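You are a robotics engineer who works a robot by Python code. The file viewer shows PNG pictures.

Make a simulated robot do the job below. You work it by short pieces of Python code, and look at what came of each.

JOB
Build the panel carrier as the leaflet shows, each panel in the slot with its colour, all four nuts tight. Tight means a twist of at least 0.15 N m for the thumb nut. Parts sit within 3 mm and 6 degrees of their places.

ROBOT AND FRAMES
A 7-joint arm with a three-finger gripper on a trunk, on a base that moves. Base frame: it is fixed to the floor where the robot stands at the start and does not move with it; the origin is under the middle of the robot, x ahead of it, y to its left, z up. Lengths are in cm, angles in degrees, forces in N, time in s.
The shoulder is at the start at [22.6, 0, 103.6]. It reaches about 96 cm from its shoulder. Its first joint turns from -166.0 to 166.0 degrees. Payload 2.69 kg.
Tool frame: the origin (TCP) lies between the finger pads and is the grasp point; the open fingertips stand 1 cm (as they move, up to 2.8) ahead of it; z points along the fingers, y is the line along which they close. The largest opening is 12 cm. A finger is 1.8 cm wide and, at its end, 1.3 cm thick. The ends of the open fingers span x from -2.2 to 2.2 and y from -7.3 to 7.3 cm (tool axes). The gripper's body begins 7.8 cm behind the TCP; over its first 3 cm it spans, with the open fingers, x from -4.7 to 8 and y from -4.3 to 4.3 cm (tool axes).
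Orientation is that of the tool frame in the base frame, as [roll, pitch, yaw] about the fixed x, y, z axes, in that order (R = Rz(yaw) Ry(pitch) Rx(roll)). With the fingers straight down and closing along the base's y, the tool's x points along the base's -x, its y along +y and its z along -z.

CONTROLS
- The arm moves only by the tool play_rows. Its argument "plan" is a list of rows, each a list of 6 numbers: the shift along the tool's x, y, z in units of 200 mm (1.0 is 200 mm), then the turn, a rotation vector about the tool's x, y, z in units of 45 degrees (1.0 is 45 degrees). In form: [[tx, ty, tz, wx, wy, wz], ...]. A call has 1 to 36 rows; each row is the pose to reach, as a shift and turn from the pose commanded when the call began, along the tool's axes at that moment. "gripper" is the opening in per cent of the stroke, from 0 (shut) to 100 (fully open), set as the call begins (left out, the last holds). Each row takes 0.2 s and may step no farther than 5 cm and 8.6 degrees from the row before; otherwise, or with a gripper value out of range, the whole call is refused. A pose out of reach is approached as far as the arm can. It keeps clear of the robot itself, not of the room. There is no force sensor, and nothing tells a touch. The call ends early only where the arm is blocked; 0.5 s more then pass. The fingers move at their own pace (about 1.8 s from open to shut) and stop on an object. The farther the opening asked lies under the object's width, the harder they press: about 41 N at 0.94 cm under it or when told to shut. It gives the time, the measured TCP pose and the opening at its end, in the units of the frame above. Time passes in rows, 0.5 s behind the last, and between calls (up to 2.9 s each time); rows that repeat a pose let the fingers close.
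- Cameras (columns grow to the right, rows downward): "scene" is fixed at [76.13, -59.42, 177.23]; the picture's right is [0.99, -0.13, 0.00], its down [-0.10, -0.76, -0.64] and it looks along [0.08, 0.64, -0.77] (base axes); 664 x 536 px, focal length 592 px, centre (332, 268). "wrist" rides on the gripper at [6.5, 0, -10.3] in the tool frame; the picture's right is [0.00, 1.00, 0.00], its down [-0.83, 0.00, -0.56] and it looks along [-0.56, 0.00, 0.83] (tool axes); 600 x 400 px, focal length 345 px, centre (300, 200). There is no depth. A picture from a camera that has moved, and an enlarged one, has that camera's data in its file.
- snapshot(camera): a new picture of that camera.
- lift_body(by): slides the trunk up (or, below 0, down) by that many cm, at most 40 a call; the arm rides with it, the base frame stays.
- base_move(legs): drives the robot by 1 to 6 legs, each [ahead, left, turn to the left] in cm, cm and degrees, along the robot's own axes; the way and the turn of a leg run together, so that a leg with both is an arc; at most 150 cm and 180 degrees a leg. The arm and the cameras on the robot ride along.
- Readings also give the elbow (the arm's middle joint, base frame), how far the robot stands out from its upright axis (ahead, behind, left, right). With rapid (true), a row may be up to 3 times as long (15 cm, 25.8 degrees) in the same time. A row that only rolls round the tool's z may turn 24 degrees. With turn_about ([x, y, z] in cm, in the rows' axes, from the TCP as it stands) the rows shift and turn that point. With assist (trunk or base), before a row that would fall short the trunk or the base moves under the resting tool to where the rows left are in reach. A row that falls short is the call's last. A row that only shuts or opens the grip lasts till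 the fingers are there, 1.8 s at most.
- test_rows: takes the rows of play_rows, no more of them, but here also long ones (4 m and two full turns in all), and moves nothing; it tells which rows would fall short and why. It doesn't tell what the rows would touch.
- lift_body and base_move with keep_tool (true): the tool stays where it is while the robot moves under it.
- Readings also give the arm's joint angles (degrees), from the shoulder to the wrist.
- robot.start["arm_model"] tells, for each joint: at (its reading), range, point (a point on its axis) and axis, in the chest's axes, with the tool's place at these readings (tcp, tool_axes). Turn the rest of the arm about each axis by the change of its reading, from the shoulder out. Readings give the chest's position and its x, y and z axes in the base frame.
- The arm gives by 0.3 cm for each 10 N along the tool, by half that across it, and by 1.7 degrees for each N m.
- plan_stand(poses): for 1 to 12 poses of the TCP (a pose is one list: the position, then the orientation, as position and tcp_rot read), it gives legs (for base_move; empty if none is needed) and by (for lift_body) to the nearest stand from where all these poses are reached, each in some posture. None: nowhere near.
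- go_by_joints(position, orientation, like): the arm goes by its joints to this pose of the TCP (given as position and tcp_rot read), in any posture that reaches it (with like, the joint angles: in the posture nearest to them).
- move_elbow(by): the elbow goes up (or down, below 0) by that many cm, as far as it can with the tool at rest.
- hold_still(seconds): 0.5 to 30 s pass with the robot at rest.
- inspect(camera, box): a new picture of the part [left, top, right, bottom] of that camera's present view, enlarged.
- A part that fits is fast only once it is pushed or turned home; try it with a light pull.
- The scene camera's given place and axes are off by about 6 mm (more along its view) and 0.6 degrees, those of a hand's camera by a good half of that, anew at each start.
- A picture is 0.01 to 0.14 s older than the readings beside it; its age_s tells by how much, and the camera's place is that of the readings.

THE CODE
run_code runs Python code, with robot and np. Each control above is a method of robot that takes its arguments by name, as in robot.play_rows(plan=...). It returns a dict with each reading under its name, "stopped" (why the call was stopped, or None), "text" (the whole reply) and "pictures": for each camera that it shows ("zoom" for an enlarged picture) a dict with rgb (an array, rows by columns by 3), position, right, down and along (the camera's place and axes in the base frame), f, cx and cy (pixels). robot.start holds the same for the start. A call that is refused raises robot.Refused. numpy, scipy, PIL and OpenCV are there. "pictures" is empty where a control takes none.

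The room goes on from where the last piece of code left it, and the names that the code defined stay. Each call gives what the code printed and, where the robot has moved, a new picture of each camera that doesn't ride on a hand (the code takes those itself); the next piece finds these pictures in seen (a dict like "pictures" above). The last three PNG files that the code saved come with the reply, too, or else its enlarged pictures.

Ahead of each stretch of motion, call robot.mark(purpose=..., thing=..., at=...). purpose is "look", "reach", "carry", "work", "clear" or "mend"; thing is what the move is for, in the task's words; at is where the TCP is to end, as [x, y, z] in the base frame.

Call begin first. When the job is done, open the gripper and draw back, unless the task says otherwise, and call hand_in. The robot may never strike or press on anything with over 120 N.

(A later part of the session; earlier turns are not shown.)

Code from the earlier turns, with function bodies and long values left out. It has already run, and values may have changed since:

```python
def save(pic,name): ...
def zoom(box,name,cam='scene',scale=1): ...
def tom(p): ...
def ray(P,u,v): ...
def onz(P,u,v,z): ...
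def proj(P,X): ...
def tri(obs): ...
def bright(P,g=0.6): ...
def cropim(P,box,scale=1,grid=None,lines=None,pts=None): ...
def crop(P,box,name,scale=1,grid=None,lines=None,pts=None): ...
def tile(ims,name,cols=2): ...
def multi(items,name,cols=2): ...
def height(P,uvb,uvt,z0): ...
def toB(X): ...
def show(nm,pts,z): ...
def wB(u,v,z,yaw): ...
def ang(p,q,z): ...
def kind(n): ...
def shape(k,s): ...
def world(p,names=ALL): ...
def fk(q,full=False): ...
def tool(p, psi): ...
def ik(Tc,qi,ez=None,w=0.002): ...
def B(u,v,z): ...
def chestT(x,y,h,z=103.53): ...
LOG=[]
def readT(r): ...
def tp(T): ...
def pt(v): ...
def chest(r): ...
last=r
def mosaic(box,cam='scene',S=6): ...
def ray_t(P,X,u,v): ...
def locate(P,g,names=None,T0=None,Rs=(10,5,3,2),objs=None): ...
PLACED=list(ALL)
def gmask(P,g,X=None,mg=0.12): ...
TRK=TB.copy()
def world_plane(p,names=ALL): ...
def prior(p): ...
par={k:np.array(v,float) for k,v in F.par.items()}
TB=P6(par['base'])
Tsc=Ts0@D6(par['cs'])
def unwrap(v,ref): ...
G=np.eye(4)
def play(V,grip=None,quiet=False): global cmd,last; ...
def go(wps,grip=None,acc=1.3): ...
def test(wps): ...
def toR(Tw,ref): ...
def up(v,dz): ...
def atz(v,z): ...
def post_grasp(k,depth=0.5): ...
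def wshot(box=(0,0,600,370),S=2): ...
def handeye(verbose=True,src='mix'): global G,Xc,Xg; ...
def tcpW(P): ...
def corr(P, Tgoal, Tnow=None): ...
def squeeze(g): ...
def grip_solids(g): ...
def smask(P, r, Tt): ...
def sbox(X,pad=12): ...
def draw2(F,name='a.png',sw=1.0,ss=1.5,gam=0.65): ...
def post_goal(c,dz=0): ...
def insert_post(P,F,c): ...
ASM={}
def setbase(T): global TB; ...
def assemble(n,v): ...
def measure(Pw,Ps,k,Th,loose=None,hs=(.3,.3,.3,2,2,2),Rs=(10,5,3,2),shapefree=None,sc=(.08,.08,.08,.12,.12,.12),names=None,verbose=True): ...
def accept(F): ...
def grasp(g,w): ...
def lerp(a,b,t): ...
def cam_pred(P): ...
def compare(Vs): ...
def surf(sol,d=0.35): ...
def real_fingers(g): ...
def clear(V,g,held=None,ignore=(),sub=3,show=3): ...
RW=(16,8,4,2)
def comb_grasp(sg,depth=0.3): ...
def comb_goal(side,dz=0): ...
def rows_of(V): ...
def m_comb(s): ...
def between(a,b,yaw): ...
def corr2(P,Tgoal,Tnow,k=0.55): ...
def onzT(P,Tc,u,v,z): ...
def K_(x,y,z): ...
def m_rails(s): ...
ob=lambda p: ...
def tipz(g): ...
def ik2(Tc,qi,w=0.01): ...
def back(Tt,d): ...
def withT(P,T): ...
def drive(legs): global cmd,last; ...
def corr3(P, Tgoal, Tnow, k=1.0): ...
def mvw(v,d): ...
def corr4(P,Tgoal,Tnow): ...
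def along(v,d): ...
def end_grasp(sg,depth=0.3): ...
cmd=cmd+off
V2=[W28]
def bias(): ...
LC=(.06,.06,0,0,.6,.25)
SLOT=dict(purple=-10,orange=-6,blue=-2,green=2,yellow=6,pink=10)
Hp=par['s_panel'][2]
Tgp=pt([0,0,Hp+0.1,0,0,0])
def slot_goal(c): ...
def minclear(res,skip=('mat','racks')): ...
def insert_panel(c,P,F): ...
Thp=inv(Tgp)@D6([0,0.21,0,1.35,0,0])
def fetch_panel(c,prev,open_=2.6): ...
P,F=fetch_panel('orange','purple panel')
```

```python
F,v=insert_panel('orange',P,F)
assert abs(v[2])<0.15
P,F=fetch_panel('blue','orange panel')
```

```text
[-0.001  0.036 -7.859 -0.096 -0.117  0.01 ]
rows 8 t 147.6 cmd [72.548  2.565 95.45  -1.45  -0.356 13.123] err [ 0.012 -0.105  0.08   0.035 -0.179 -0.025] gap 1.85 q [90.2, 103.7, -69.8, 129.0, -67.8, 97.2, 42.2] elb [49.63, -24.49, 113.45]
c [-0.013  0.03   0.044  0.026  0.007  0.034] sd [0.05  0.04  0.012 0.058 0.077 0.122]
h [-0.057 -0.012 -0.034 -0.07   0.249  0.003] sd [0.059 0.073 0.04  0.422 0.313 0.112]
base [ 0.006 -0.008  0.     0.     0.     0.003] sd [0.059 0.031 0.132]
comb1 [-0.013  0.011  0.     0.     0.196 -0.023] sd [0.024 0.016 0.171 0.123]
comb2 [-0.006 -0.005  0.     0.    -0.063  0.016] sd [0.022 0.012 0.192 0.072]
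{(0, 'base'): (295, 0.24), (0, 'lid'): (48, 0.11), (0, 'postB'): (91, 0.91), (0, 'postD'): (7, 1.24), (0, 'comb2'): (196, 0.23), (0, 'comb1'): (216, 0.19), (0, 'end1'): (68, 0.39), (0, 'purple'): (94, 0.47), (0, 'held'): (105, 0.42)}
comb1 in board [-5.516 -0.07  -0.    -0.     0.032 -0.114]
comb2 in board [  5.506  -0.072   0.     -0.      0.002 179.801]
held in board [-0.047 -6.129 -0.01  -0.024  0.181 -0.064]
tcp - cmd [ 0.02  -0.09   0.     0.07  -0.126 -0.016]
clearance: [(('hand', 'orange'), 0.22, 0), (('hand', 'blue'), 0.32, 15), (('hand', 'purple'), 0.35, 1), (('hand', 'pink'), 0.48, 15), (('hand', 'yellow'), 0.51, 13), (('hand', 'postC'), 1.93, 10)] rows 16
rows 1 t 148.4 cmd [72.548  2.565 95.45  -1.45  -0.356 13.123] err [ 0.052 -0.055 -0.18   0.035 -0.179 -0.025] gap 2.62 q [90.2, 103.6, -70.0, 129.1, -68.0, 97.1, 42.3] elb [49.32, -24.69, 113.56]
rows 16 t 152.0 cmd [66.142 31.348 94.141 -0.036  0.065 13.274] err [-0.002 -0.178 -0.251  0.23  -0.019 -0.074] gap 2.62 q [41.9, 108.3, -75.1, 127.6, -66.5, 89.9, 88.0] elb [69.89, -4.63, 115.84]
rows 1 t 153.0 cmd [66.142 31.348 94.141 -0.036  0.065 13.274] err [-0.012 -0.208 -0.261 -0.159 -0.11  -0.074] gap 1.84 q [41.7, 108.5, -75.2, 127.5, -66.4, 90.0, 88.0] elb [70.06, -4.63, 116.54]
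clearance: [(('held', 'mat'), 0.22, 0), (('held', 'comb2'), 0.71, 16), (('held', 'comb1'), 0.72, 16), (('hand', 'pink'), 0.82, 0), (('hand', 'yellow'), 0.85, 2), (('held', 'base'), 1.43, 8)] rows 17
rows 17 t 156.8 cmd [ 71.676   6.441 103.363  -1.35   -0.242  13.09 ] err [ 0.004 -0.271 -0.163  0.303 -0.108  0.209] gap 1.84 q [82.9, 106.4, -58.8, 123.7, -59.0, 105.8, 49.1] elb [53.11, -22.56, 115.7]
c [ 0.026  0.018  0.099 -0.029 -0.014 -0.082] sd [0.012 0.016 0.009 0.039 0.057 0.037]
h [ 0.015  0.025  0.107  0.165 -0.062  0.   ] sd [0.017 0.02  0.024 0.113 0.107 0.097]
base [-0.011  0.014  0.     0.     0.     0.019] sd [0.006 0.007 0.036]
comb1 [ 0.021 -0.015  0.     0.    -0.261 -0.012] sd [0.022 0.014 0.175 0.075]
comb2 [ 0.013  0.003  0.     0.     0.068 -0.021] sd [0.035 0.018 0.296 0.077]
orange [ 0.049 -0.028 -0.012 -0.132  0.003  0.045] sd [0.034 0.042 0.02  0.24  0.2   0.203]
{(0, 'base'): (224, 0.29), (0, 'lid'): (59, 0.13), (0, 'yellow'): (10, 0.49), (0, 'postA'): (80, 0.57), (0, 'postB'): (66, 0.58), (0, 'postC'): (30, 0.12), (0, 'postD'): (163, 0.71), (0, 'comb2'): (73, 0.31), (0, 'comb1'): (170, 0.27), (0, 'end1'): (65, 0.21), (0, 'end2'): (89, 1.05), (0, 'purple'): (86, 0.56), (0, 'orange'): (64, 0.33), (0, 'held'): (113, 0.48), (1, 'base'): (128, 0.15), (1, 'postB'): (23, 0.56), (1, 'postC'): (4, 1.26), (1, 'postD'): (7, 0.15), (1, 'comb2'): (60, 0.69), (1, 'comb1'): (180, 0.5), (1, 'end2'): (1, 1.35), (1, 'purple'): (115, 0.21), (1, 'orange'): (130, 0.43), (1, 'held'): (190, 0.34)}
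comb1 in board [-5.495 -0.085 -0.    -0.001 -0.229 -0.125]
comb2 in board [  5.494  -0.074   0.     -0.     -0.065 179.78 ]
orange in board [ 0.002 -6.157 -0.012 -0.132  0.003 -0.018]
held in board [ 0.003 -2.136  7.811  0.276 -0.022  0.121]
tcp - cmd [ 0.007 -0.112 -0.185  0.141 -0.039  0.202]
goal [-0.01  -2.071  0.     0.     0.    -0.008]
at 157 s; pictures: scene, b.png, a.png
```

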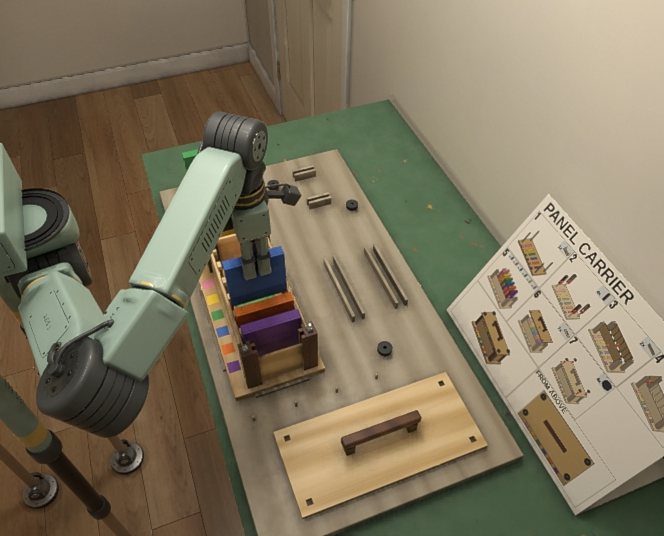

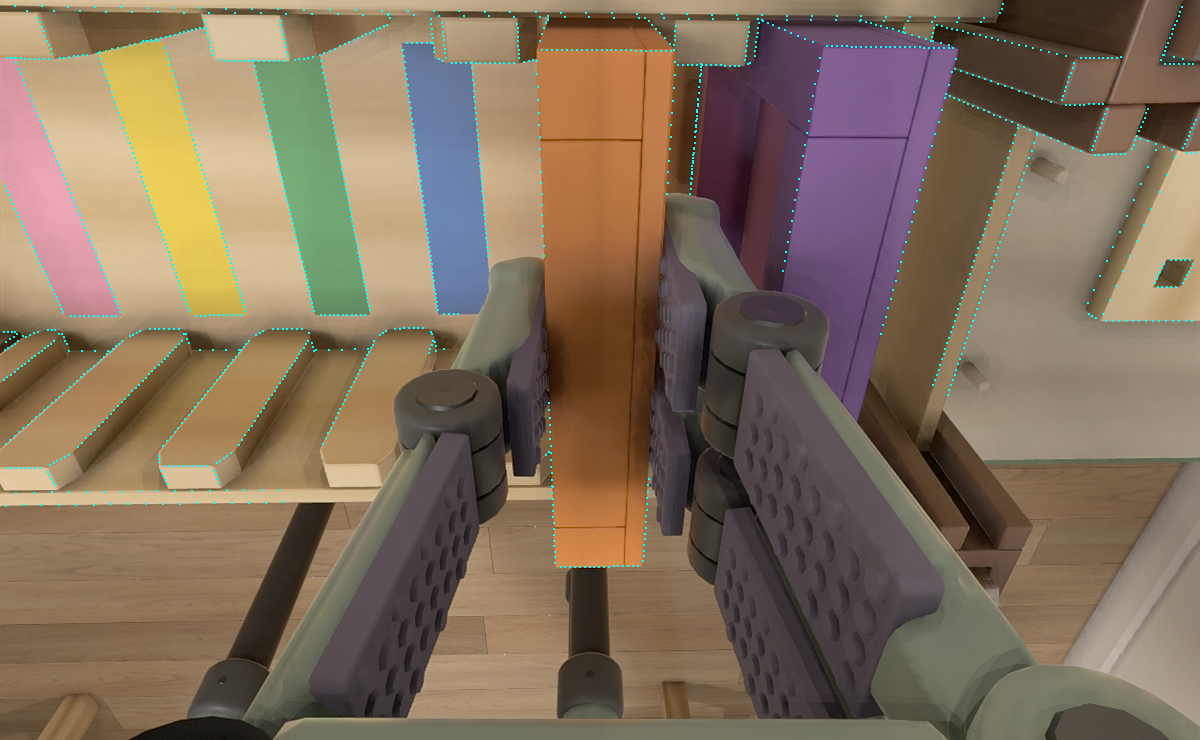

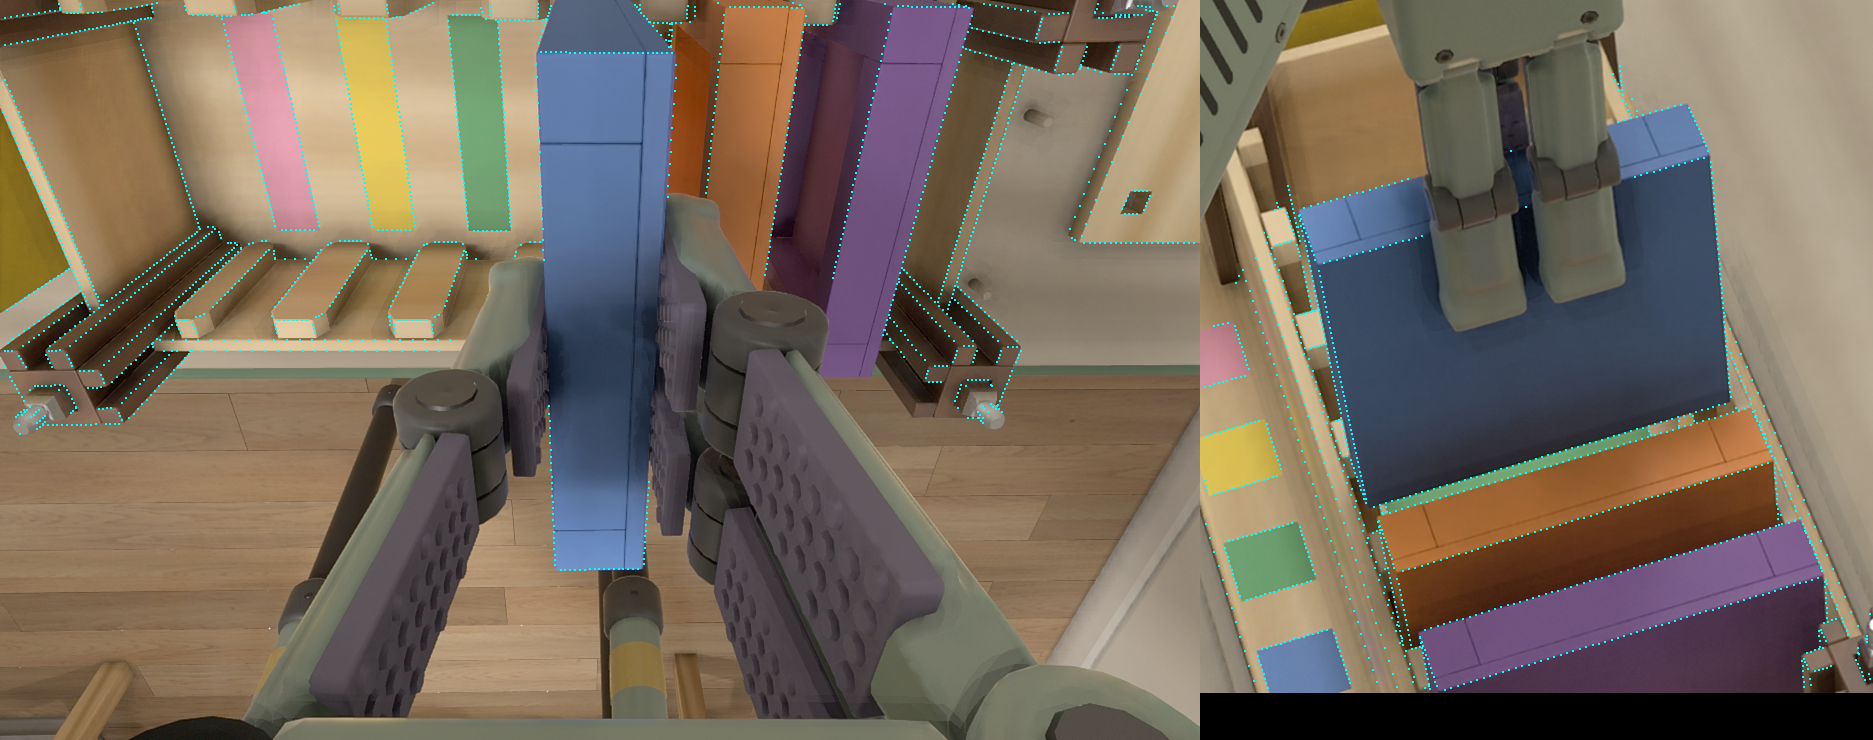

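```python
def bias():
    E=[unwrap(tp(inv(G)@tcpW(P)),P['cmd'][5])-P['cmd'] for P in V2][-8:];w=0.8**np.arange(len(E))[::-1]
    return (np.array(E)*w[:,None]).sum(0)/w.sum()
Thp=inv(Tgp)@D6([0.02,0.23,0.05,1.48,0,0])
F,v=insert_panel('blue',P,F)
assert abs(v[2])<0.15
P,F=fetch_panel('green','blue panel')
```

```text
[-0.016  0.07  -7.871 -0.227 -0.011  0.019]
rows 9 t 158.9 cmd [71.66   6.511 95.442 -1.577 -0.253 13.109] err [ 0.18  -0.071 -0.042 -0.174 -0.161  0.191] gap 1.81 q [85.1, 105.0, -69.4, 131.0, -66.3, 96.2, 49.3] elb [52.4, -23.24, 114.42]
c [ 0.019  0.017  0.013 -0.02   0.002 -0.01 ] sd [0.098 0.088 0.007 0.041 0.07  0.137]
h [-0.057 -0.004 -0.023 -0.027  0.256  0.003] sd [0.06  0.071 0.038 0.41  0.313 0.105]
base [ 0.048  0.004  0.     0.     0.    -0.135] sd [0.098 0.088 0.14 ]
comb1 [-0.023 -0.003  0.     0.     0.263  0.1  ] sd [0.03  0.015 0.184 0.139]
comb2 [-0.003 -0.017  0.     0.    -0.057  0.147] sd [0.023 0.011 0.192 0.047]
{(0, 'base'): (241, 0.35), (0, 'lid'): (2, 0.86), (0, 'postA'): (74, 0.59), (0, 'postB'): (4, 1.54), (0, 'postD'): (88, 0.38), (0, 'comb2'): (215, 0.23), (0, 'comb1'): (188, 0.2), (0, 'end1'): (73, 0.47), (0, 'end2'): (28, 1.79), (0, 'purple'): (112, 0.64), (0, 'orange'): (96, 0.46), (0, 'held'): (104, 0.34)}
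comb1 in board [-5.518 -0.088 -0.    -0.     0.034 -0.026]
comb2 in board [  5.497  -0.058   0.     -0.     -0.008 179.927]
held in board [ 0.002 -2.098 -0.014 -0.212  0.273  0.22 ]
tcp - cmd [ 0.103 -0.033 -0.067 -0.089 -0.092  0.145]
clearance: [(('hand', 'blue'), 0.22, 0), (('hand', 'green'), 0.28, 17), (('hand', 'orange'), 0.47, 1), (('hand', 'postC'), 2.04, 8), (('hand', 'postD'), 2.05, 8), (('hand', 'comb1'), 2.28, 0)] rows 18
rows 1 t 159.5 cmd [71.66   6.511 95.442 -1.577 -0.253 13.109] err [ 0.14  -0.151 -0.162 -0.077 -0.138  0.191] gap 2.64 q [85.2, 104.9, -69.6, 131.1, -66.4, 96.1, 49.3] elb [52.13, -23.34, 113.88]
rows 18 t 163.5 cmd [62.347 47.375 94.185 -0.03   0.053 13.269] err [-0.107  0.075 -0.005 -0.044 -0.174  0.031] gap 2.64 q [11.9, 109.7, -82.8, 109.2, -69.2, 90.2, 98.2] elb [72.13, 13.08, 116.4]
rows 1 t 164.5 cmd [62.347 47.375 94.185 -0.03   0.053 13.269] err [-0.047 -0.175 -0.115 -0.508 -0.385 -0.07 ] gap 1.86 q [11.7, 109.8, -83.0, 109.0, -69.1, 90.6, 98.2] elb [72.3, 12.93, 116.66]
clearance: [(('held', 'mat'), 0.31, 0), (('held', 'comb2'), 0.75, 19), (('held', 'comb1'), 0.77, 19), (('held', 'base'), 1.48, 12), (('held', 'blue'), 2.14, 17)] rows 20
rows 20 t 169.0 cmd [ 70.748  10.394 103.358  -1.471  -0.284  13.104] err [-0.058 -0.134 -0.118 -0.034  0.134  0.198] gap 0.89 q [77.1, 107.4, -58.4, 125.0, -57.4, 105.1, 56.5] elb [55.92, -20.44, 116.5]
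c [ 0.007  0.017  0.073 -0.1   -0.061 -0.137] sd [0.017 0.016 0.008 0.046 0.075 0.042]
h [-0.124 -0.18  -0.132 -1.062  1.111  1.133] sd [0.027 0.035 0.036 0.233 0.304 0.321]
base [-0.051  0.001  0.     0.     0.     0.151] sd [0.008 0.008 0.041]
comb1 [ 0.015  0.     0.     0.    -0.167 -0.104] sd [0.026 0.016 0.198 0.086]
comb2 [ 0.004  0.009  0.     0.     0.054 -0.092] sd [0.044 0.02  0.367 0.095]
blue [ 0.061 -0.03  -0.014 -0.113  0.027 -0.048] sd [0.034 0.062 0.019 0.352 0.2   0.196]
{(0, 'base'): (162, 0.35), (0, 'lid'): (19, 0.3), (0, 'yellow'): (52, 1.12), (0, 'postA'): (96, 0.62), (0, 'postB'): (19, 0.65), (0, 'postC'): (62, 0.29), (0, 'postD'): (151, 0.62), (0, 'comb2'): (48, 0.22), (0, 'comb1'): (126, 0.23), (0, 'end1'): (68, 0.11), (0, 'end2'): (99, 0.9), (0, 'purple'): (121, 0.59), (0, 'orange'): (95, 0.36), (0, 'blue'): (55, 0.25), (0, 'held'): (28, 0.63), (1, 'base'): (103, 0.17), (1, 'postC'): (26, 0.52), (1, 'postD'): (6, 0.84), (1, 'comb2'): (60, 0.51), (1, 'comb1'): (134, 0.41), (1, 'end2'): (10, 1.37), (1, 'purple'): (31, 0.22), (1, 'orange'): (114, 0.15), (1, 'blue'): (128, 0.39), (1, 'held'): (117, 0.51)}
comb1 in board [-5.504 -0.087 -0.    -0.    -0.134 -0.13 ]
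comb2 in board [  5.493  -0.067   0.     -0.     -0.062 179.835]
blue in board [ 0.063 -2.127 -0.014 -0.113  0.027  0.171]
held in board [-0.233  1.731  7.665 -1.199  1.383  1.337]
tcp - cmd [-0.079 -0.069 -0.137 -0.148  0.158  0.289]
goal [-0.009  1.927  0.     0.     0.     0.157]
at 169 s; pictures: scene, b.png, a.png
```

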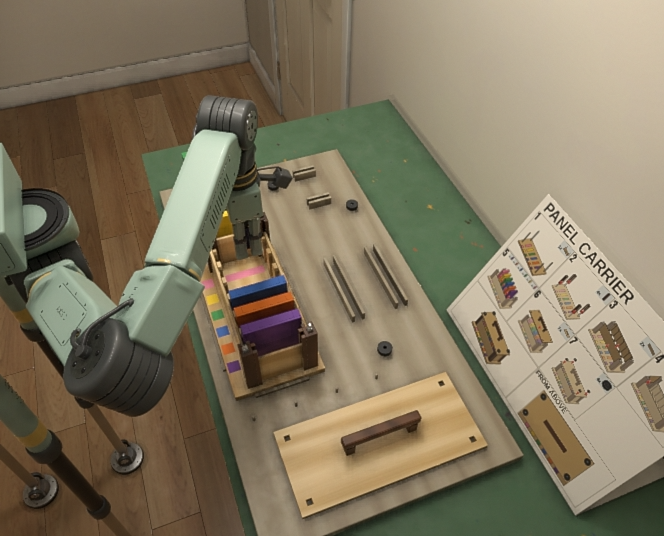

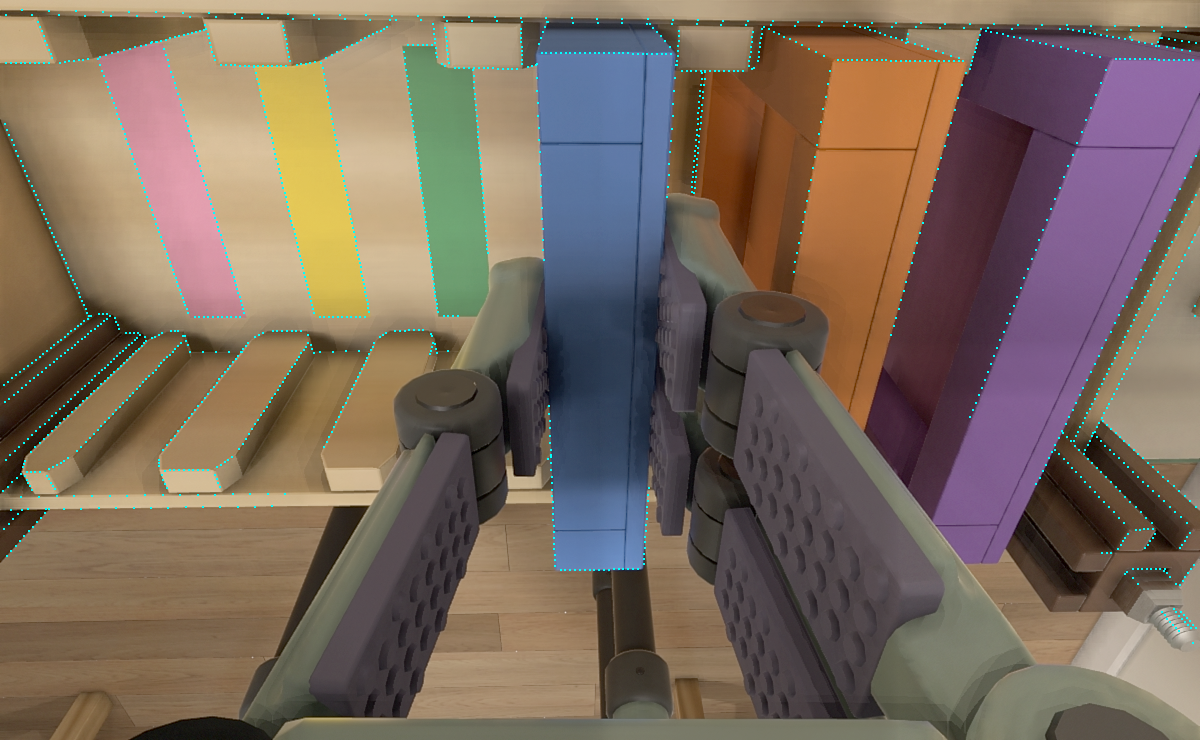

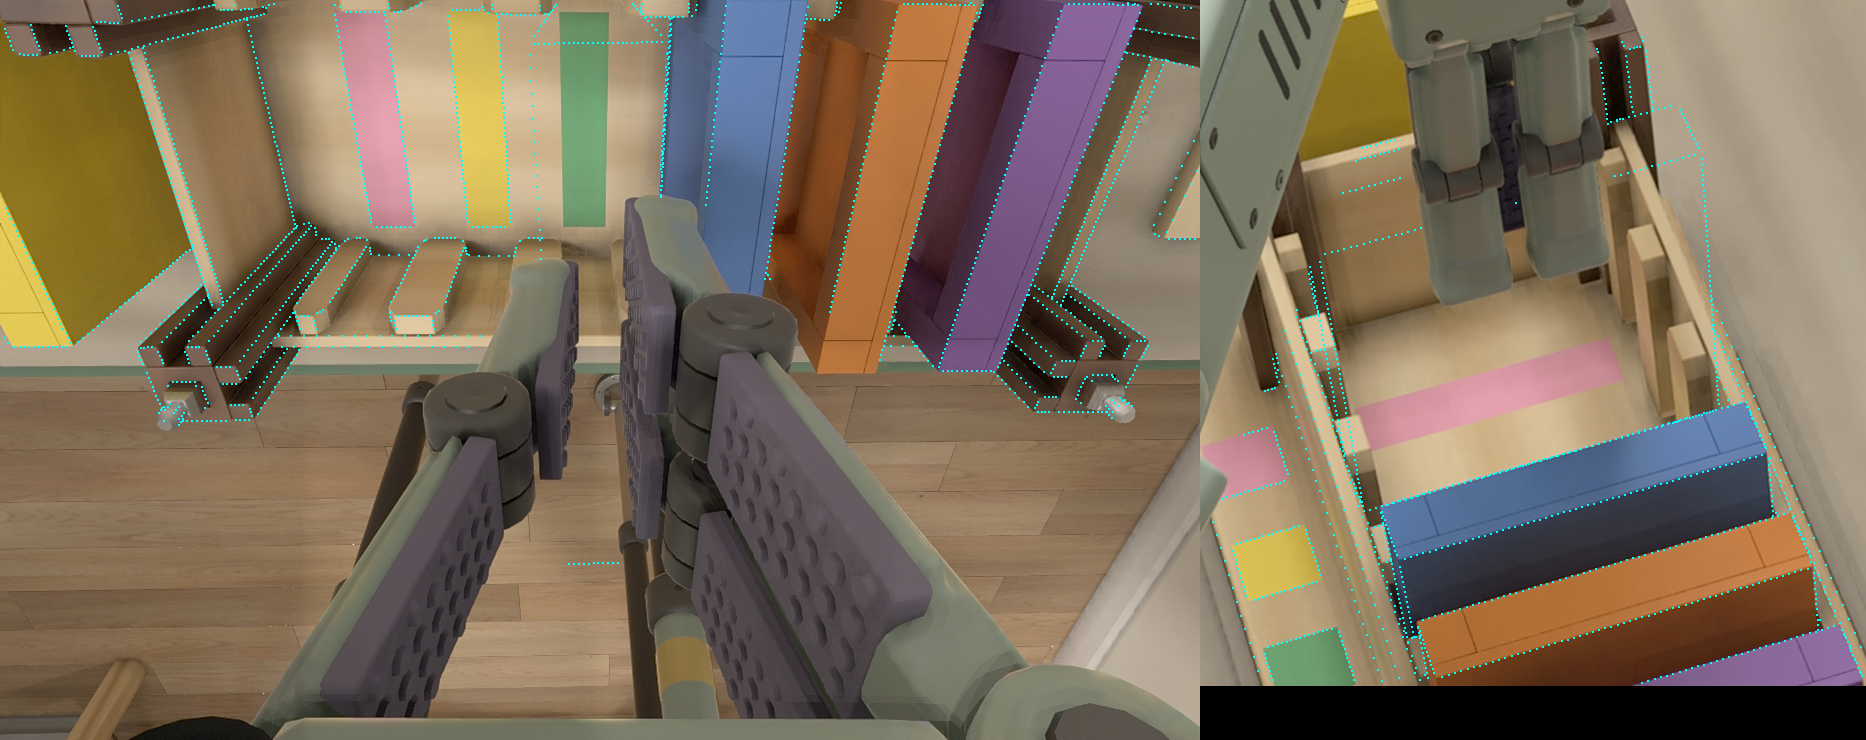

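```python
Sg=mosaic([150,120,290,250])
ob={'green':(P6(par['green']),shape('panel',par['s_panel'])),'pink':(P6(par['pink']),shape('panel',par['s_panel'])),'yellow':(P6(par['yellow']),shape('panel',par['s_panel']))}
overlay(Sg,Tsc,ob,scale=1.4,step=12).save('a.png')
for l in LOG[-40:]: print(l['t'],l['gap'],l['rd']-l['cmd'])
```

```text
76.7 8.33 [-0.153 -0.025  0.125 -0.25   0.088  0.072]
77.6 7.2 [-0.153  0.015  0.125 -0.25   0.088  0.072]
79.0 7.2 [-0.152  0.001  0.155 -0.05  -0.073 -0.11 ]
81.8 7.2 [-0.171 -0.074  0.148  0.069 -0.087 -0.317]
88.5 7.2 [-0.135 -0.021  0.24  -0.164 -0.005 -0.228]
89.9 7.2 [-0.137  0.091  0.344  0.014  0.02  -0.295]
91.6 7.2 [-0.171  0.077  0.294  0.133  0.007 -0.1  ]
92.2 7.73 [-0.051 -0.073  0.494  0.205 -0.285  0.101]
93.6 7.74 [-0.258  0.228  0.338  0.18  -0.188  0.001]
97.7 2.84 [-0.076  0.216  0.411  0.138 -0.137  0.061]
102.7 2.84 [0.02  0.096 0.058 0.286 0.105 0.296]
103.9 0.58 [ 0.02   0.086  0.058  0.19   0.08  -0.204]
108.3 0.58 [-0.064 -0.043 -0.039 -0.126  0.109  0.16 ]
109.5 0.58 [ 0.075 -0.098 -0.041  0.2   -0.223  0.255]
111.3 0.58 [ 0.028 -0.145  0.091  0.039 -0.309  0.207]
112.1 2.59 [ 0.058 -0.015 -0.159  0.043  0.103  0.206]
116.9 2.59 [ 0.036  0.04  -0.088  0.152 -0.031  0.235]
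117.6 0.6 [ 0.064 -0.011  0.015  0.205  0.029  0.326]
121.1 0.6 [-0.185 -0.206 -0.021 -0.225 -0.107 -0.105]
122.1 0.6 [-0.031 -0.135 -0.233 -0.043 -0.334 -0.231]
123.8 0.6 [ 0.08  -0.099 -0.004  0.057 -0.323 -0.09 ]
124.6 2.67 [ 0.12   0.061 -0.164  0.163  0.112 -0.092]
127.8 2.67 [ 0.005 -0.054 -0.089 -0.019  0.105 -0.035]
128.7 1.87 [ 0.015 -0.094 -0.089 -0.265 -0.158 -0.035]
133.2 1.87 [-0.001 -0.057 -0.149 -0.093 -0.015  0.284]
135.3 1.87 [ 0.003 -0.07   0.052  0.076 -0.066 -0.043]
135.9 2.65 [ 0.063 -0.09  -0.218  0.076 -0.066 -0.043]
140.2 2.65 [ 0.004 -0.029 -0.076 -0.131 -0.212  0.191]
141.1 1.85 [ 0.004  0.001 -0.036 -0.618 -0.327 -0.009]
145.7 1.85 [ 0.01  -0.169 -0.189 -0.031  0.014  0.188]
147.6 1.85 [ 0.012 -0.105  0.08   0.035 -0.179 -0.025]
148.4 2.62 [ 0.052 -0.055 -0.18   0.035 -0.179 -0.025]
152.0 2.62 [-0.002 -0.178 -0.251  0.23  -0.019 -0.074]
153.0 1.84 [-0.012 -0.208 -0.261 -0.159 -0.11  -0.074]
156.8 1.84 [ 0.004 -0.271 -0.163  0.303 -0.108  0.209]
158.9 1.81 [ 0.18  -0.071 -0.042 -0.174 -0.161  0.191]
159.5 2.64 [ 0.14  -0.151 -0.162 -0.077 -0.138  0.191]
163.5 2.64 [-0.107  0.075 -0.005 -0.044 -0.174  0.031]
164.5 1.86 [-0.047 -0.175 -0.115 -0.508 -0.385 -0.07 ]
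169.0 0.89 [-0.058 -0.134 -0.118 -0.034  0.134  0.198]
at 169 s; pictures: a.png
```

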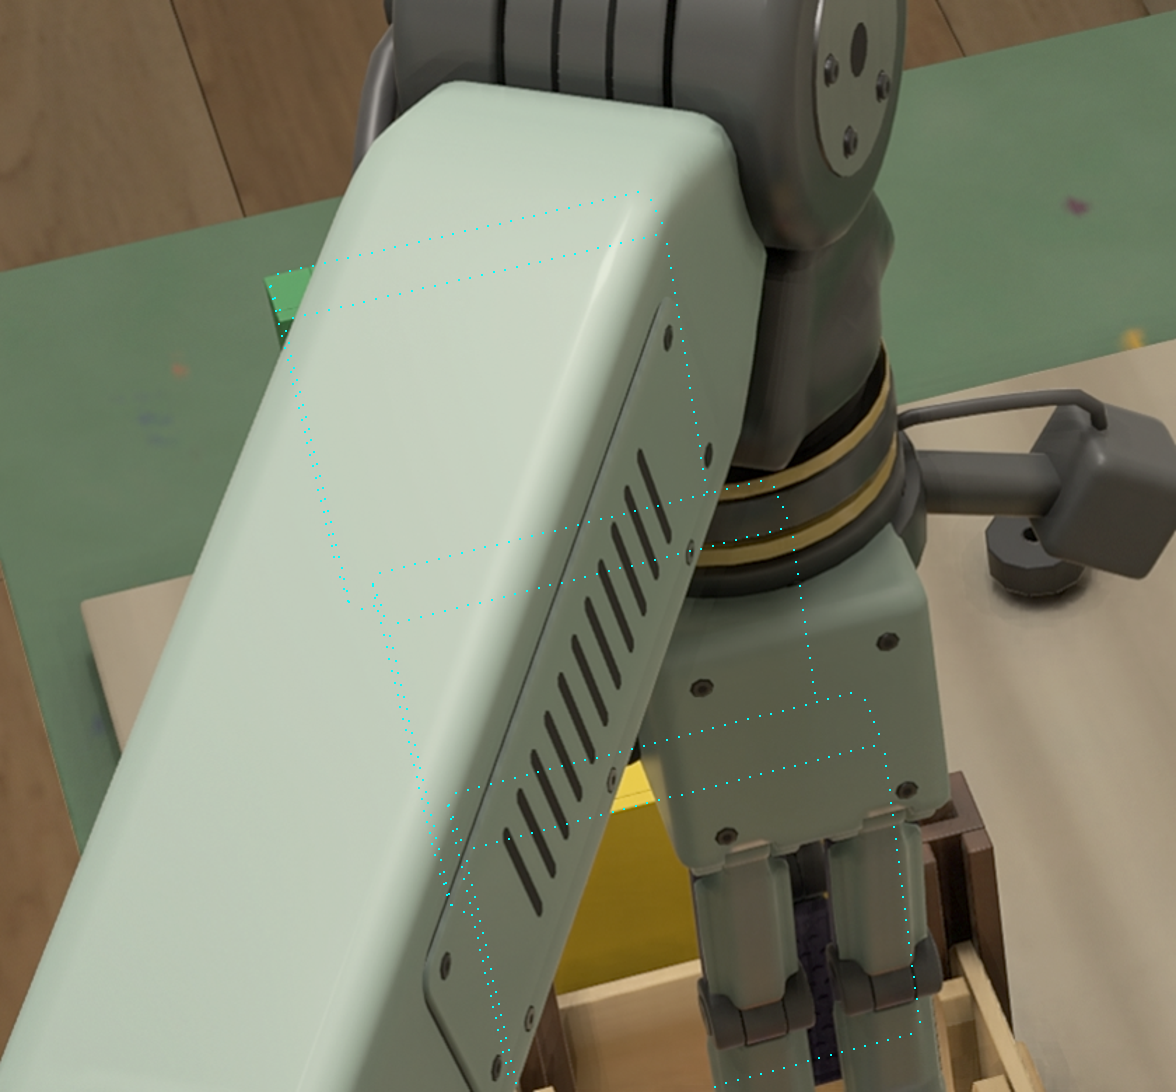

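```python
PLACED.append('green')
def reach_panel(c,open_,wp0=(),purpose='reach'):
    g=toR(P6(par[c])@inv(Thp),13)-bias()
    wp=list(wp0)+[(atz(g,100.3),4.4,2.2),(up(g,3.2),2.5,0),(g,1.8,0)]
    res=clear(route(cmd,wp),open_);assert minclear(res)>0.15
    robot.mark(purpose=purpose,thing=c+' panel',at=list(g[:3]))
    go(wp,grip=open_)
    P=wshot();F=measure(P,None,None,None,loose={c:(.2,.15,0,.7,0,.7)},Rs=RW,sc=(.12,)*6)
    draw2(F,'b.png');print('goal-now',corr(P,F.L[c]@inv(Thp))-cmd)
    return P,F
P,F=reach_panel('green',3.2,purpose='mend')
```

```text
clearance: [(('hand', 'green'), 0.54, 14)] rows 15
rows 15 t 172.4 cmd [62.32  47.401 94.138 -1.47  -0.289 13.269] err [-0.07  -0.201 -0.048  0.056 -0.249 -0.072] gap 3.2 q [11.0, 109.2, -82.7, 108.6, -69.5, 92.0, 98.6] elb [72.57, 13.11, 116.23]
c [ 0.01  -0.023  0.077  0.031  0.046  0.012] sd [0.027 0.029 0.022 0.097 0.107 0.104]
base [0. 0. 0. 0. 0. 0.] sd [0.15 0.15 0.4 ]
green [-0.083  0.034  0.    -0.015  0.     0.378] sd [0.029 0.068 0.382 0.155]
{(0, 'pink'): (76, 0.38), (0, 'green'): (160, 0.74)}
green in board [ 0.039 39.916 -1.368 -0.015 -0.     0.699]
tcp - cmd [-0.089 -0.031 -0.152  0.046 -0.184 -0.082]
goal-now [ 0.025 -0.006  0.068 -0.022  0.083  0.548]
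at 172 s; pictures: scene, b.png
```

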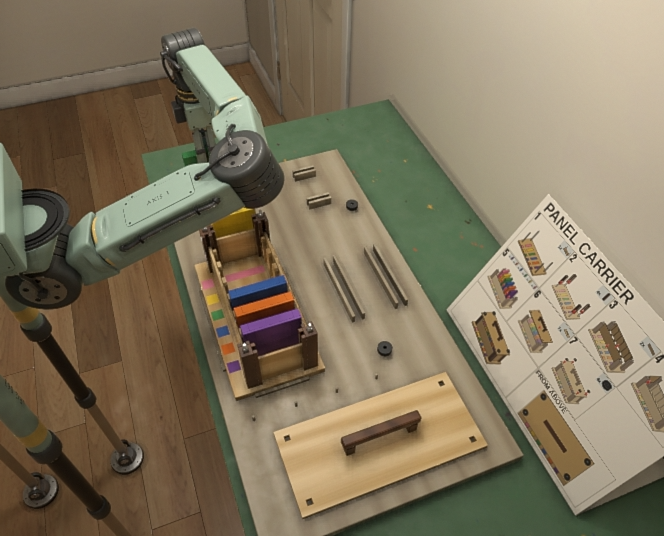

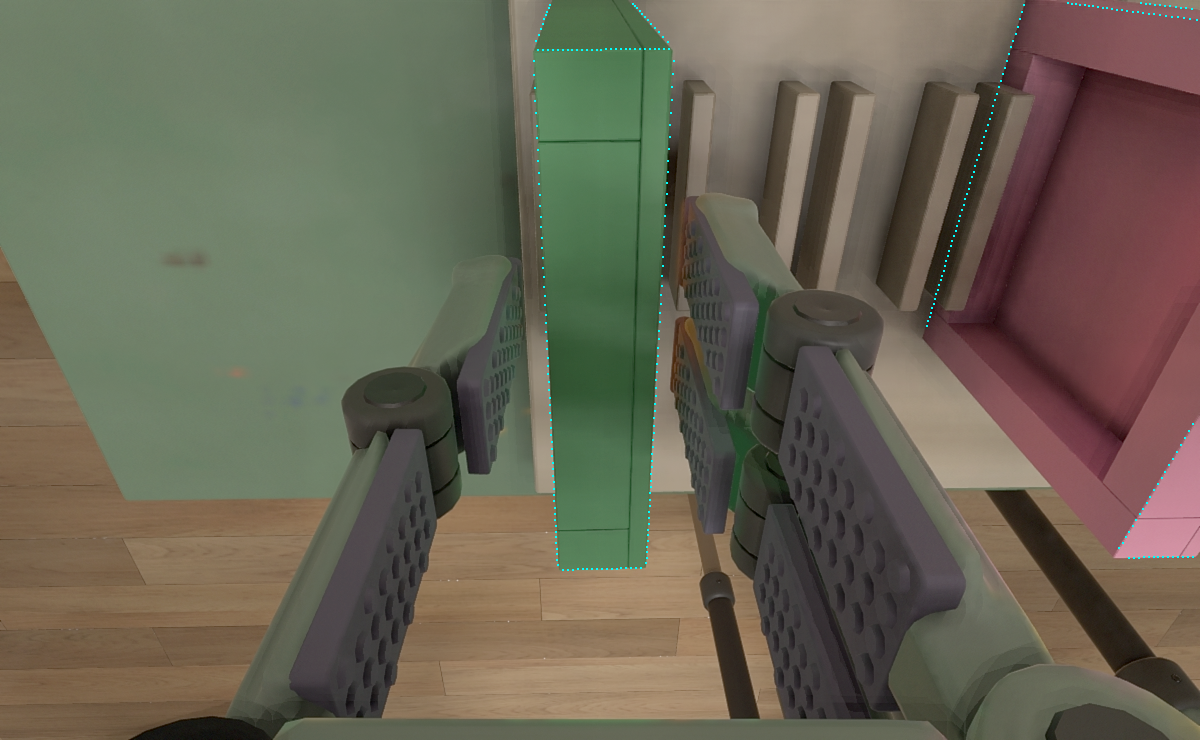

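```python
def grip_lift(c,P,F):
    V2.append(P);v=toP6(F.L[c]);v[3:5]=0;v[5]=(v[5]+toP6(TRK)[5])/2;par[c]=v
    g=corr2(P,P6(par[c])@inv(Thp),F.Tt,0.7)
    grasp(g,0.5);PLACED.remove(c)
    go([(up(cmd,2.6),1.0,0)],acc=0.7)
    P=wshot((150,0,450,300))
    F=measure(P,None,'panel',Thp,Rs=RW,sc=(.08,)*6,hs=(.2,.2,.4,1.5,1,1));draw2(F,'b.png')
    print(toD6(inv(Thp)@F.Th))
    return P,F
def carry_panel(c,prev):
    pre=toR(TB@slot_goal(c)@T_([0,0,7.85])@inv(Thp),13)-bias()
    wp=[(atz(cmd,pre[2]+5.6),4.2,1.8),(up(pre,5.6),4.4,1.6),(pre,2.2,0)]
    res=clear(route(cmd,wp),1.92,('panel',Thp));assert minclear(res)>0.45
    robot.mark(purpose='carry',thing=c+' panel',at=list(up(pre,-7.85)[:3]))
    go(wp);assert last['finger_gap']>1.6
    P=wshot();v=SLOT[c];S=mosaic(sbox([B(-7,v-3,5),B(7,v-3,5),B(-6,v+1,19),B(6,v+1,19)],8))
    lo=dict(comb1=LC,comb2=LC,end2=(.08,.08,.05,0,.8,.4));lo[prev]=(.1,.1,.05,.5,.3,.5)
    F=measure(P,S,'panel',Thp,loose=lo,Rs=RW,sc=(.15,)*6,hs=(.2,.2,.2,1.5,1,1))
    draw2(F,sw=1.0,ss=1.1);print('goal',toP6(slot_goal(c)))
    return P,F
P,F=grip_lift('green',P,F)
assert last['finger_gap']>1.7 and abs(toD6(inv(Thp)@F.Th)[2])<0.3
P,F=carry_panel('green','blue')
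```

```text
rows 2 t 173.0 cmd [62.319 47.399 94.19  -1.478 -0.221 13.531] err [-0.039 -0.199 -0.19   0.064 -0.317 -0.334] gap 1.8 q [11.1, 109.3, -82.6, 108.6, -69.4, 92.1, 98.6] elb [72.57, 13.11, 116.23]
rows 5 t 174.2 cmd [62.319 47.399 96.79  -1.478 -0.221 13.531] err [-0.029 -0.159 -0.07   0.064 -0.317 -0.334] gap 1.8 q [11.0, 111.1, -80.4, 106.7, -67.1, 94.1, 97.8] elb [71.82, 13.09, 116.98]
c [-0.004 -0.018  0.007  0.005 -0.     0.002] sd [0.079 0.056 0.075 0.078 0.08  0.08 ]
h [-0.058 -0.022 -0.084 -0.114  0.436 -0.087] sd [0.044 0.046 0.033 0.268 0.236 0.109]
base [0. 0. 0. 0. 0. 0.] sd [0.15 0.15 0.4 ]
{(0, 'pink'): (4, 0.3), (0, 'held'): (110, 0.35)}
held in board [ 0.052 39.922  1.207 -0.121  0.381  0.23 ]
tcp - cmd [-0.012  0.006 -0.076  0.051 -0.21  -0.178]
[-0.058 -0.022 -0.084 -0.114  0.436 -0.087]
clearance: [(('held', 'comb2'), 0.76, 18), (('held', 'comb1'), 0.78, 18), (('held', 'base'), 1.5, 11), (('held', 'blue'), 2.13, 16), (('held', 'mat'), 2.93, 0)] rows 19
rows 19 t 178.5 cmd [ 70.774  10.39  103.372  -1.477  -0.271  13.139] err [ 0.116  0.03  -0.222  0.064 -0.271  0.259] gap 1.88 q [76.7, 106.7, -58.1, 125.2, -58.1, 105.5, 57.1] elb [56.34, -20.52, 115.91]
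c [-0.051  0.02   0.026 -0.096  0.068 -0.102] sd [0.014 0.016 0.009 0.044 0.069 0.042]
h [-0.022 -0.164 -0.27  -0.655  0.522  0.084] sd [0.02  0.026 0.029 0.145 0.128 0.105]
base [-0.05   0.002  0.     0.     0.     0.159] sd [0.007 0.008 0.041]
comb1 [ 0.039  0.007  0.     0.    -0.372 -0.088] sd [0.024 0.016 0.182 0.094]
comb2 [ 0.004 -0.     0.     0.     0.047 -0.097] sd [0.04  0.016 0.332 0.085]
end2 [ 0.043 -0.008  0.008  0.     0.044  0.026] sd [0.028 0.071 0.045 0.195 0.21 ]
blue [ 0.056 -0.024 -0.015 -0.108  0.024 -0.058] sd [0.034 0.046 0.019 0.265 0.197 0.197]
{(0, 'base'): (154, 0.27), (0, 'lid'): (19, 0.18), (0, 'yellow'): (56, 0.87), (0, 'postA'): (96, 0.56), (0, 'postB'): (24, 0.62), (0, 'postC'): (69, 0.58), (0, 'postD'): (150, 0.63), (0, 'comb2'): (69, 0.19), (0, 'comb1'): (109, 0.27), (0, 'end1'): (68, 0.11), (0, 'end2'): (97, 0.15), (0, 'purple'): (133, 0.49), (0, 'orange'): (92, 0.41), (0, 'blue'): (65, 0.38), (0, 'held'): (100, 0.3), (1, 'base'): (95, 0.19), (1, 'postC'): (18, 0.39), (1, 'comb2'): (56, 0.56), (1, 'comb1'): (131, 0.52), (1, 'end2'): (8, 0.36), (1, 'purple'): (31, 0.27), (1, 'orange'): (114, 0.16), (1, 'blue'): (128, 0.27), (1, 'held'): (154, 0.34)}
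comb1 in board [-5.479 -0.081 -0.    -0.001 -0.338 -0.114]
comb2 in board [  5.492  -0.057   0.     -0.     -0.055 179.829]
end2 in board [ 0.038 14.303  0.008 -0.044  0.    89.826]
blue in board [ 0.058 -2.122 -0.015 -0.108  0.024  0.161]
held in board [ 0.076  1.857  7.536 -0.754  0.365  0.264]
tcp - cmd [-0.005  0.066 -0.141 -0.017 -0.279  0.236]
goal [-0.009  1.927  0.     0.     0.     0.157]
at 178 s; pictures: scene, b.png, a.png
```

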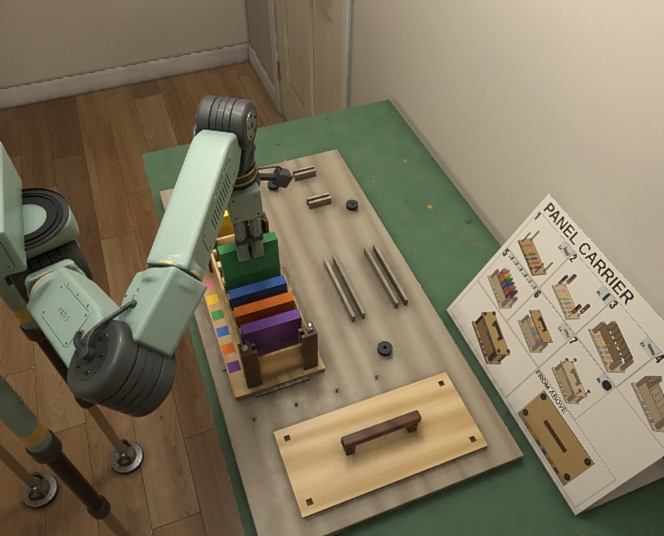

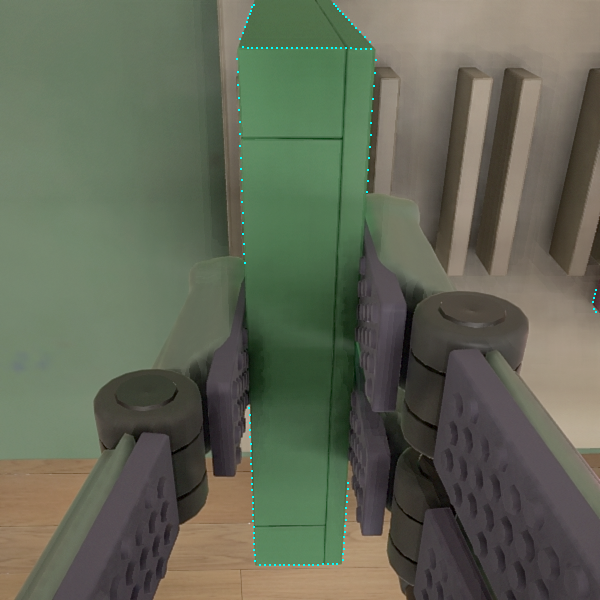

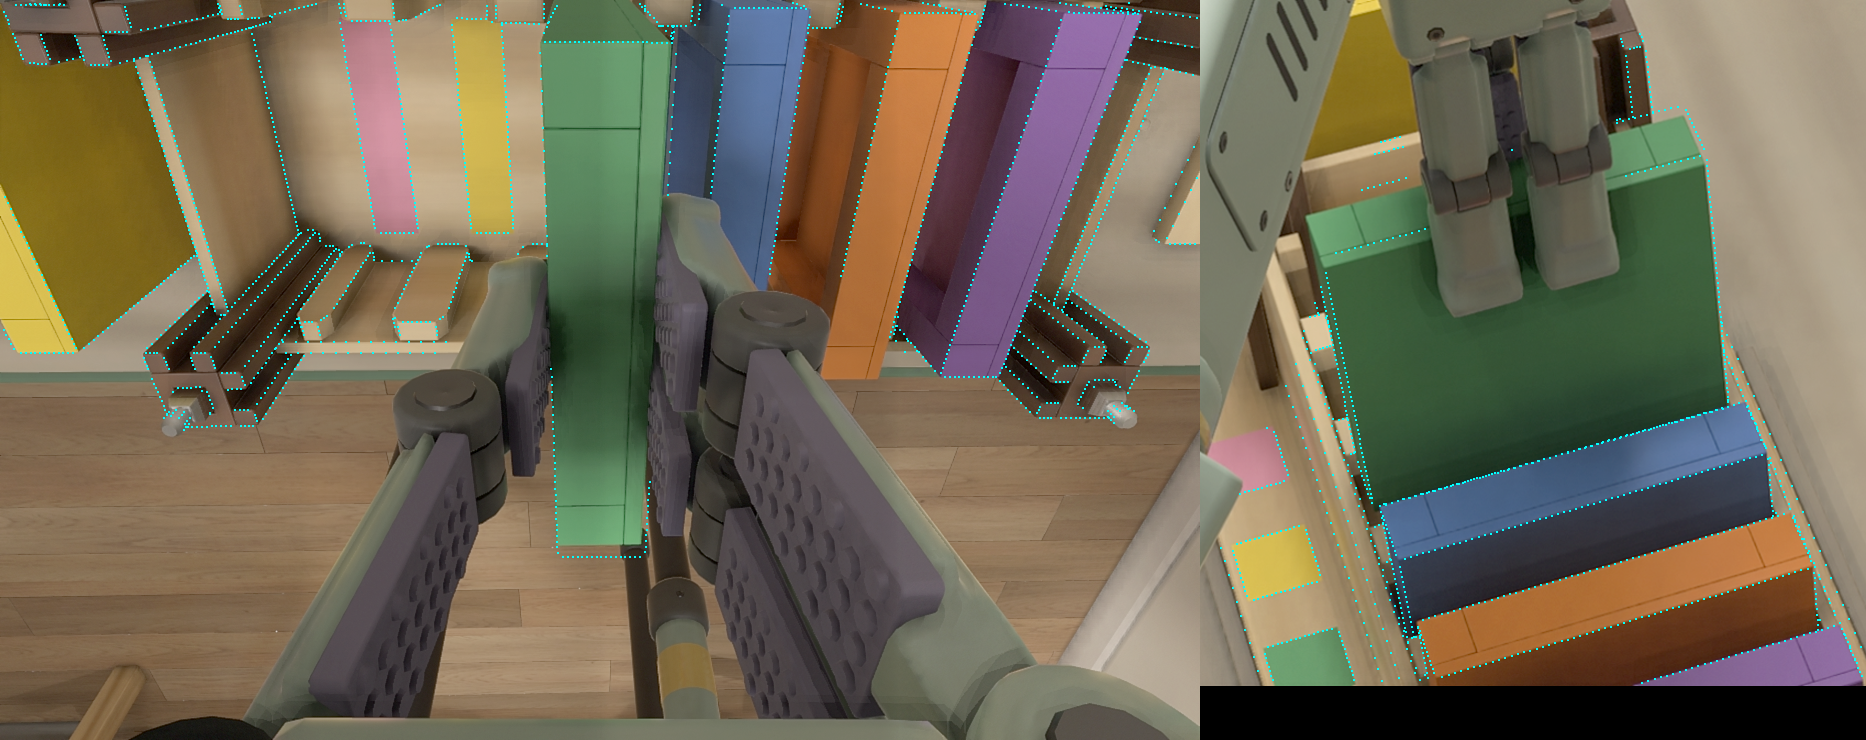

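```python
S=F.views[1]['P']
lo=dict(comb1=LC,comb2=LC,end2=(.08,.08,.05,0,.8,.4),blue=(.1,.1,.05,.5,.3,.5))
F=measure(P,S,'panel',Thp@D6([0,-0.1,-0.6,-0.6,0,0]),loose=lo,Rs=(12,8,4,2),sc=(.15,)*6,hs=(.3,.3,.6,2,2,1))
draw2(F,sw=1.0,ss=1.1);print(toD6(inv(Thp)@F.Th),toP6(slot_goal('green')))
```

```text
c [-0.035  0.021  0.026 -0.089  0.004 -0.094] sd [0.013 0.016 0.008 0.044 0.066 0.041]
h [-0.006  0.092 -0.093  0.684  0.195  0.03 ] sd [0.019 0.051 0.027 0.297 0.116 0.117]
base [-0.049  0.003  0.     0.     0.     0.165] sd [0.007 0.008 0.041]
comb1 [ 0.038  0.008  0.     0.    -0.379 -0.096] sd [0.023 0.016 0.18  0.094]
comb2 [ 0.003  0.001  0.     0.     0.041 -0.111] sd [0.04  0.015 0.332 0.081]
end2 [ 0.043 -0.008  0.008  0.     0.04  -0.009] sd [0.028 0.072 0.045 0.195 0.21 ]
blue [ 0.054 -0.026 -0.014 -0.112  0.035 -0.063] sd [0.033 0.032 0.019 0.189 0.195 0.193]
{(0, 'base'): (173, 0.25), (0, 'lid'): (19, 0.22), (0, 'yellow'): (56, 0.72), (0, 'postA'): (96, 0.54), (0, 'postB'): (24, 0.6), (0, 'postC'): (68, 0.76), (0, 'postD'): (152, 0.69), (0, 'comb2'): (70, 0.22), (0, 'comb1'): (109, 0.27), (0, 'end1'): (68, 0.14), (0, 'end2'): (97, 0.15), (0, 'purple'): (133, 0.46), (0, 'orange'): (92, 0.38), (0, 'blue'): (84, 0.39), (0, 'held'): (113, 0.5), (1, 'base'): (95, 0.19), (1, 'postC'): (20, 0.57), (1, 'comb2'): (59, 0.51), (1, 'comb1'): (130, 0.48), (1, 'end2'): (8, 0.34), (1, 'purple'): (31, 0.31), (1, 'orange'): (114, 0.15), (1, 'blue'): (128, 0.26), (1, 'held'): (125, 0.36)}
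comb1 in board [-5.48  -0.08  -0.    -0.001 -0.345 -0.122]
comb2 in board [  5.493  -0.059   0.     -0.     -0.049 179.816]
end2 in board [ 0.038 14.303  0.008 -0.04   0.    89.791]
blue in board [ 0.056 -2.124 -0.014 -0.112  0.034  0.156]
held in board [ 0.094  2.009  7.114 -0.007  0.103  0.195]
tcp - cmd [ 0.011  0.068 -0.14  -0.025 -0.216  0.227]
[-0.006 -0.009 -0.694  0.084  0.195  0.029] [-0.009  1.927  0.     0.     0.     0.157]
at 178 s; pictures: a.png
```

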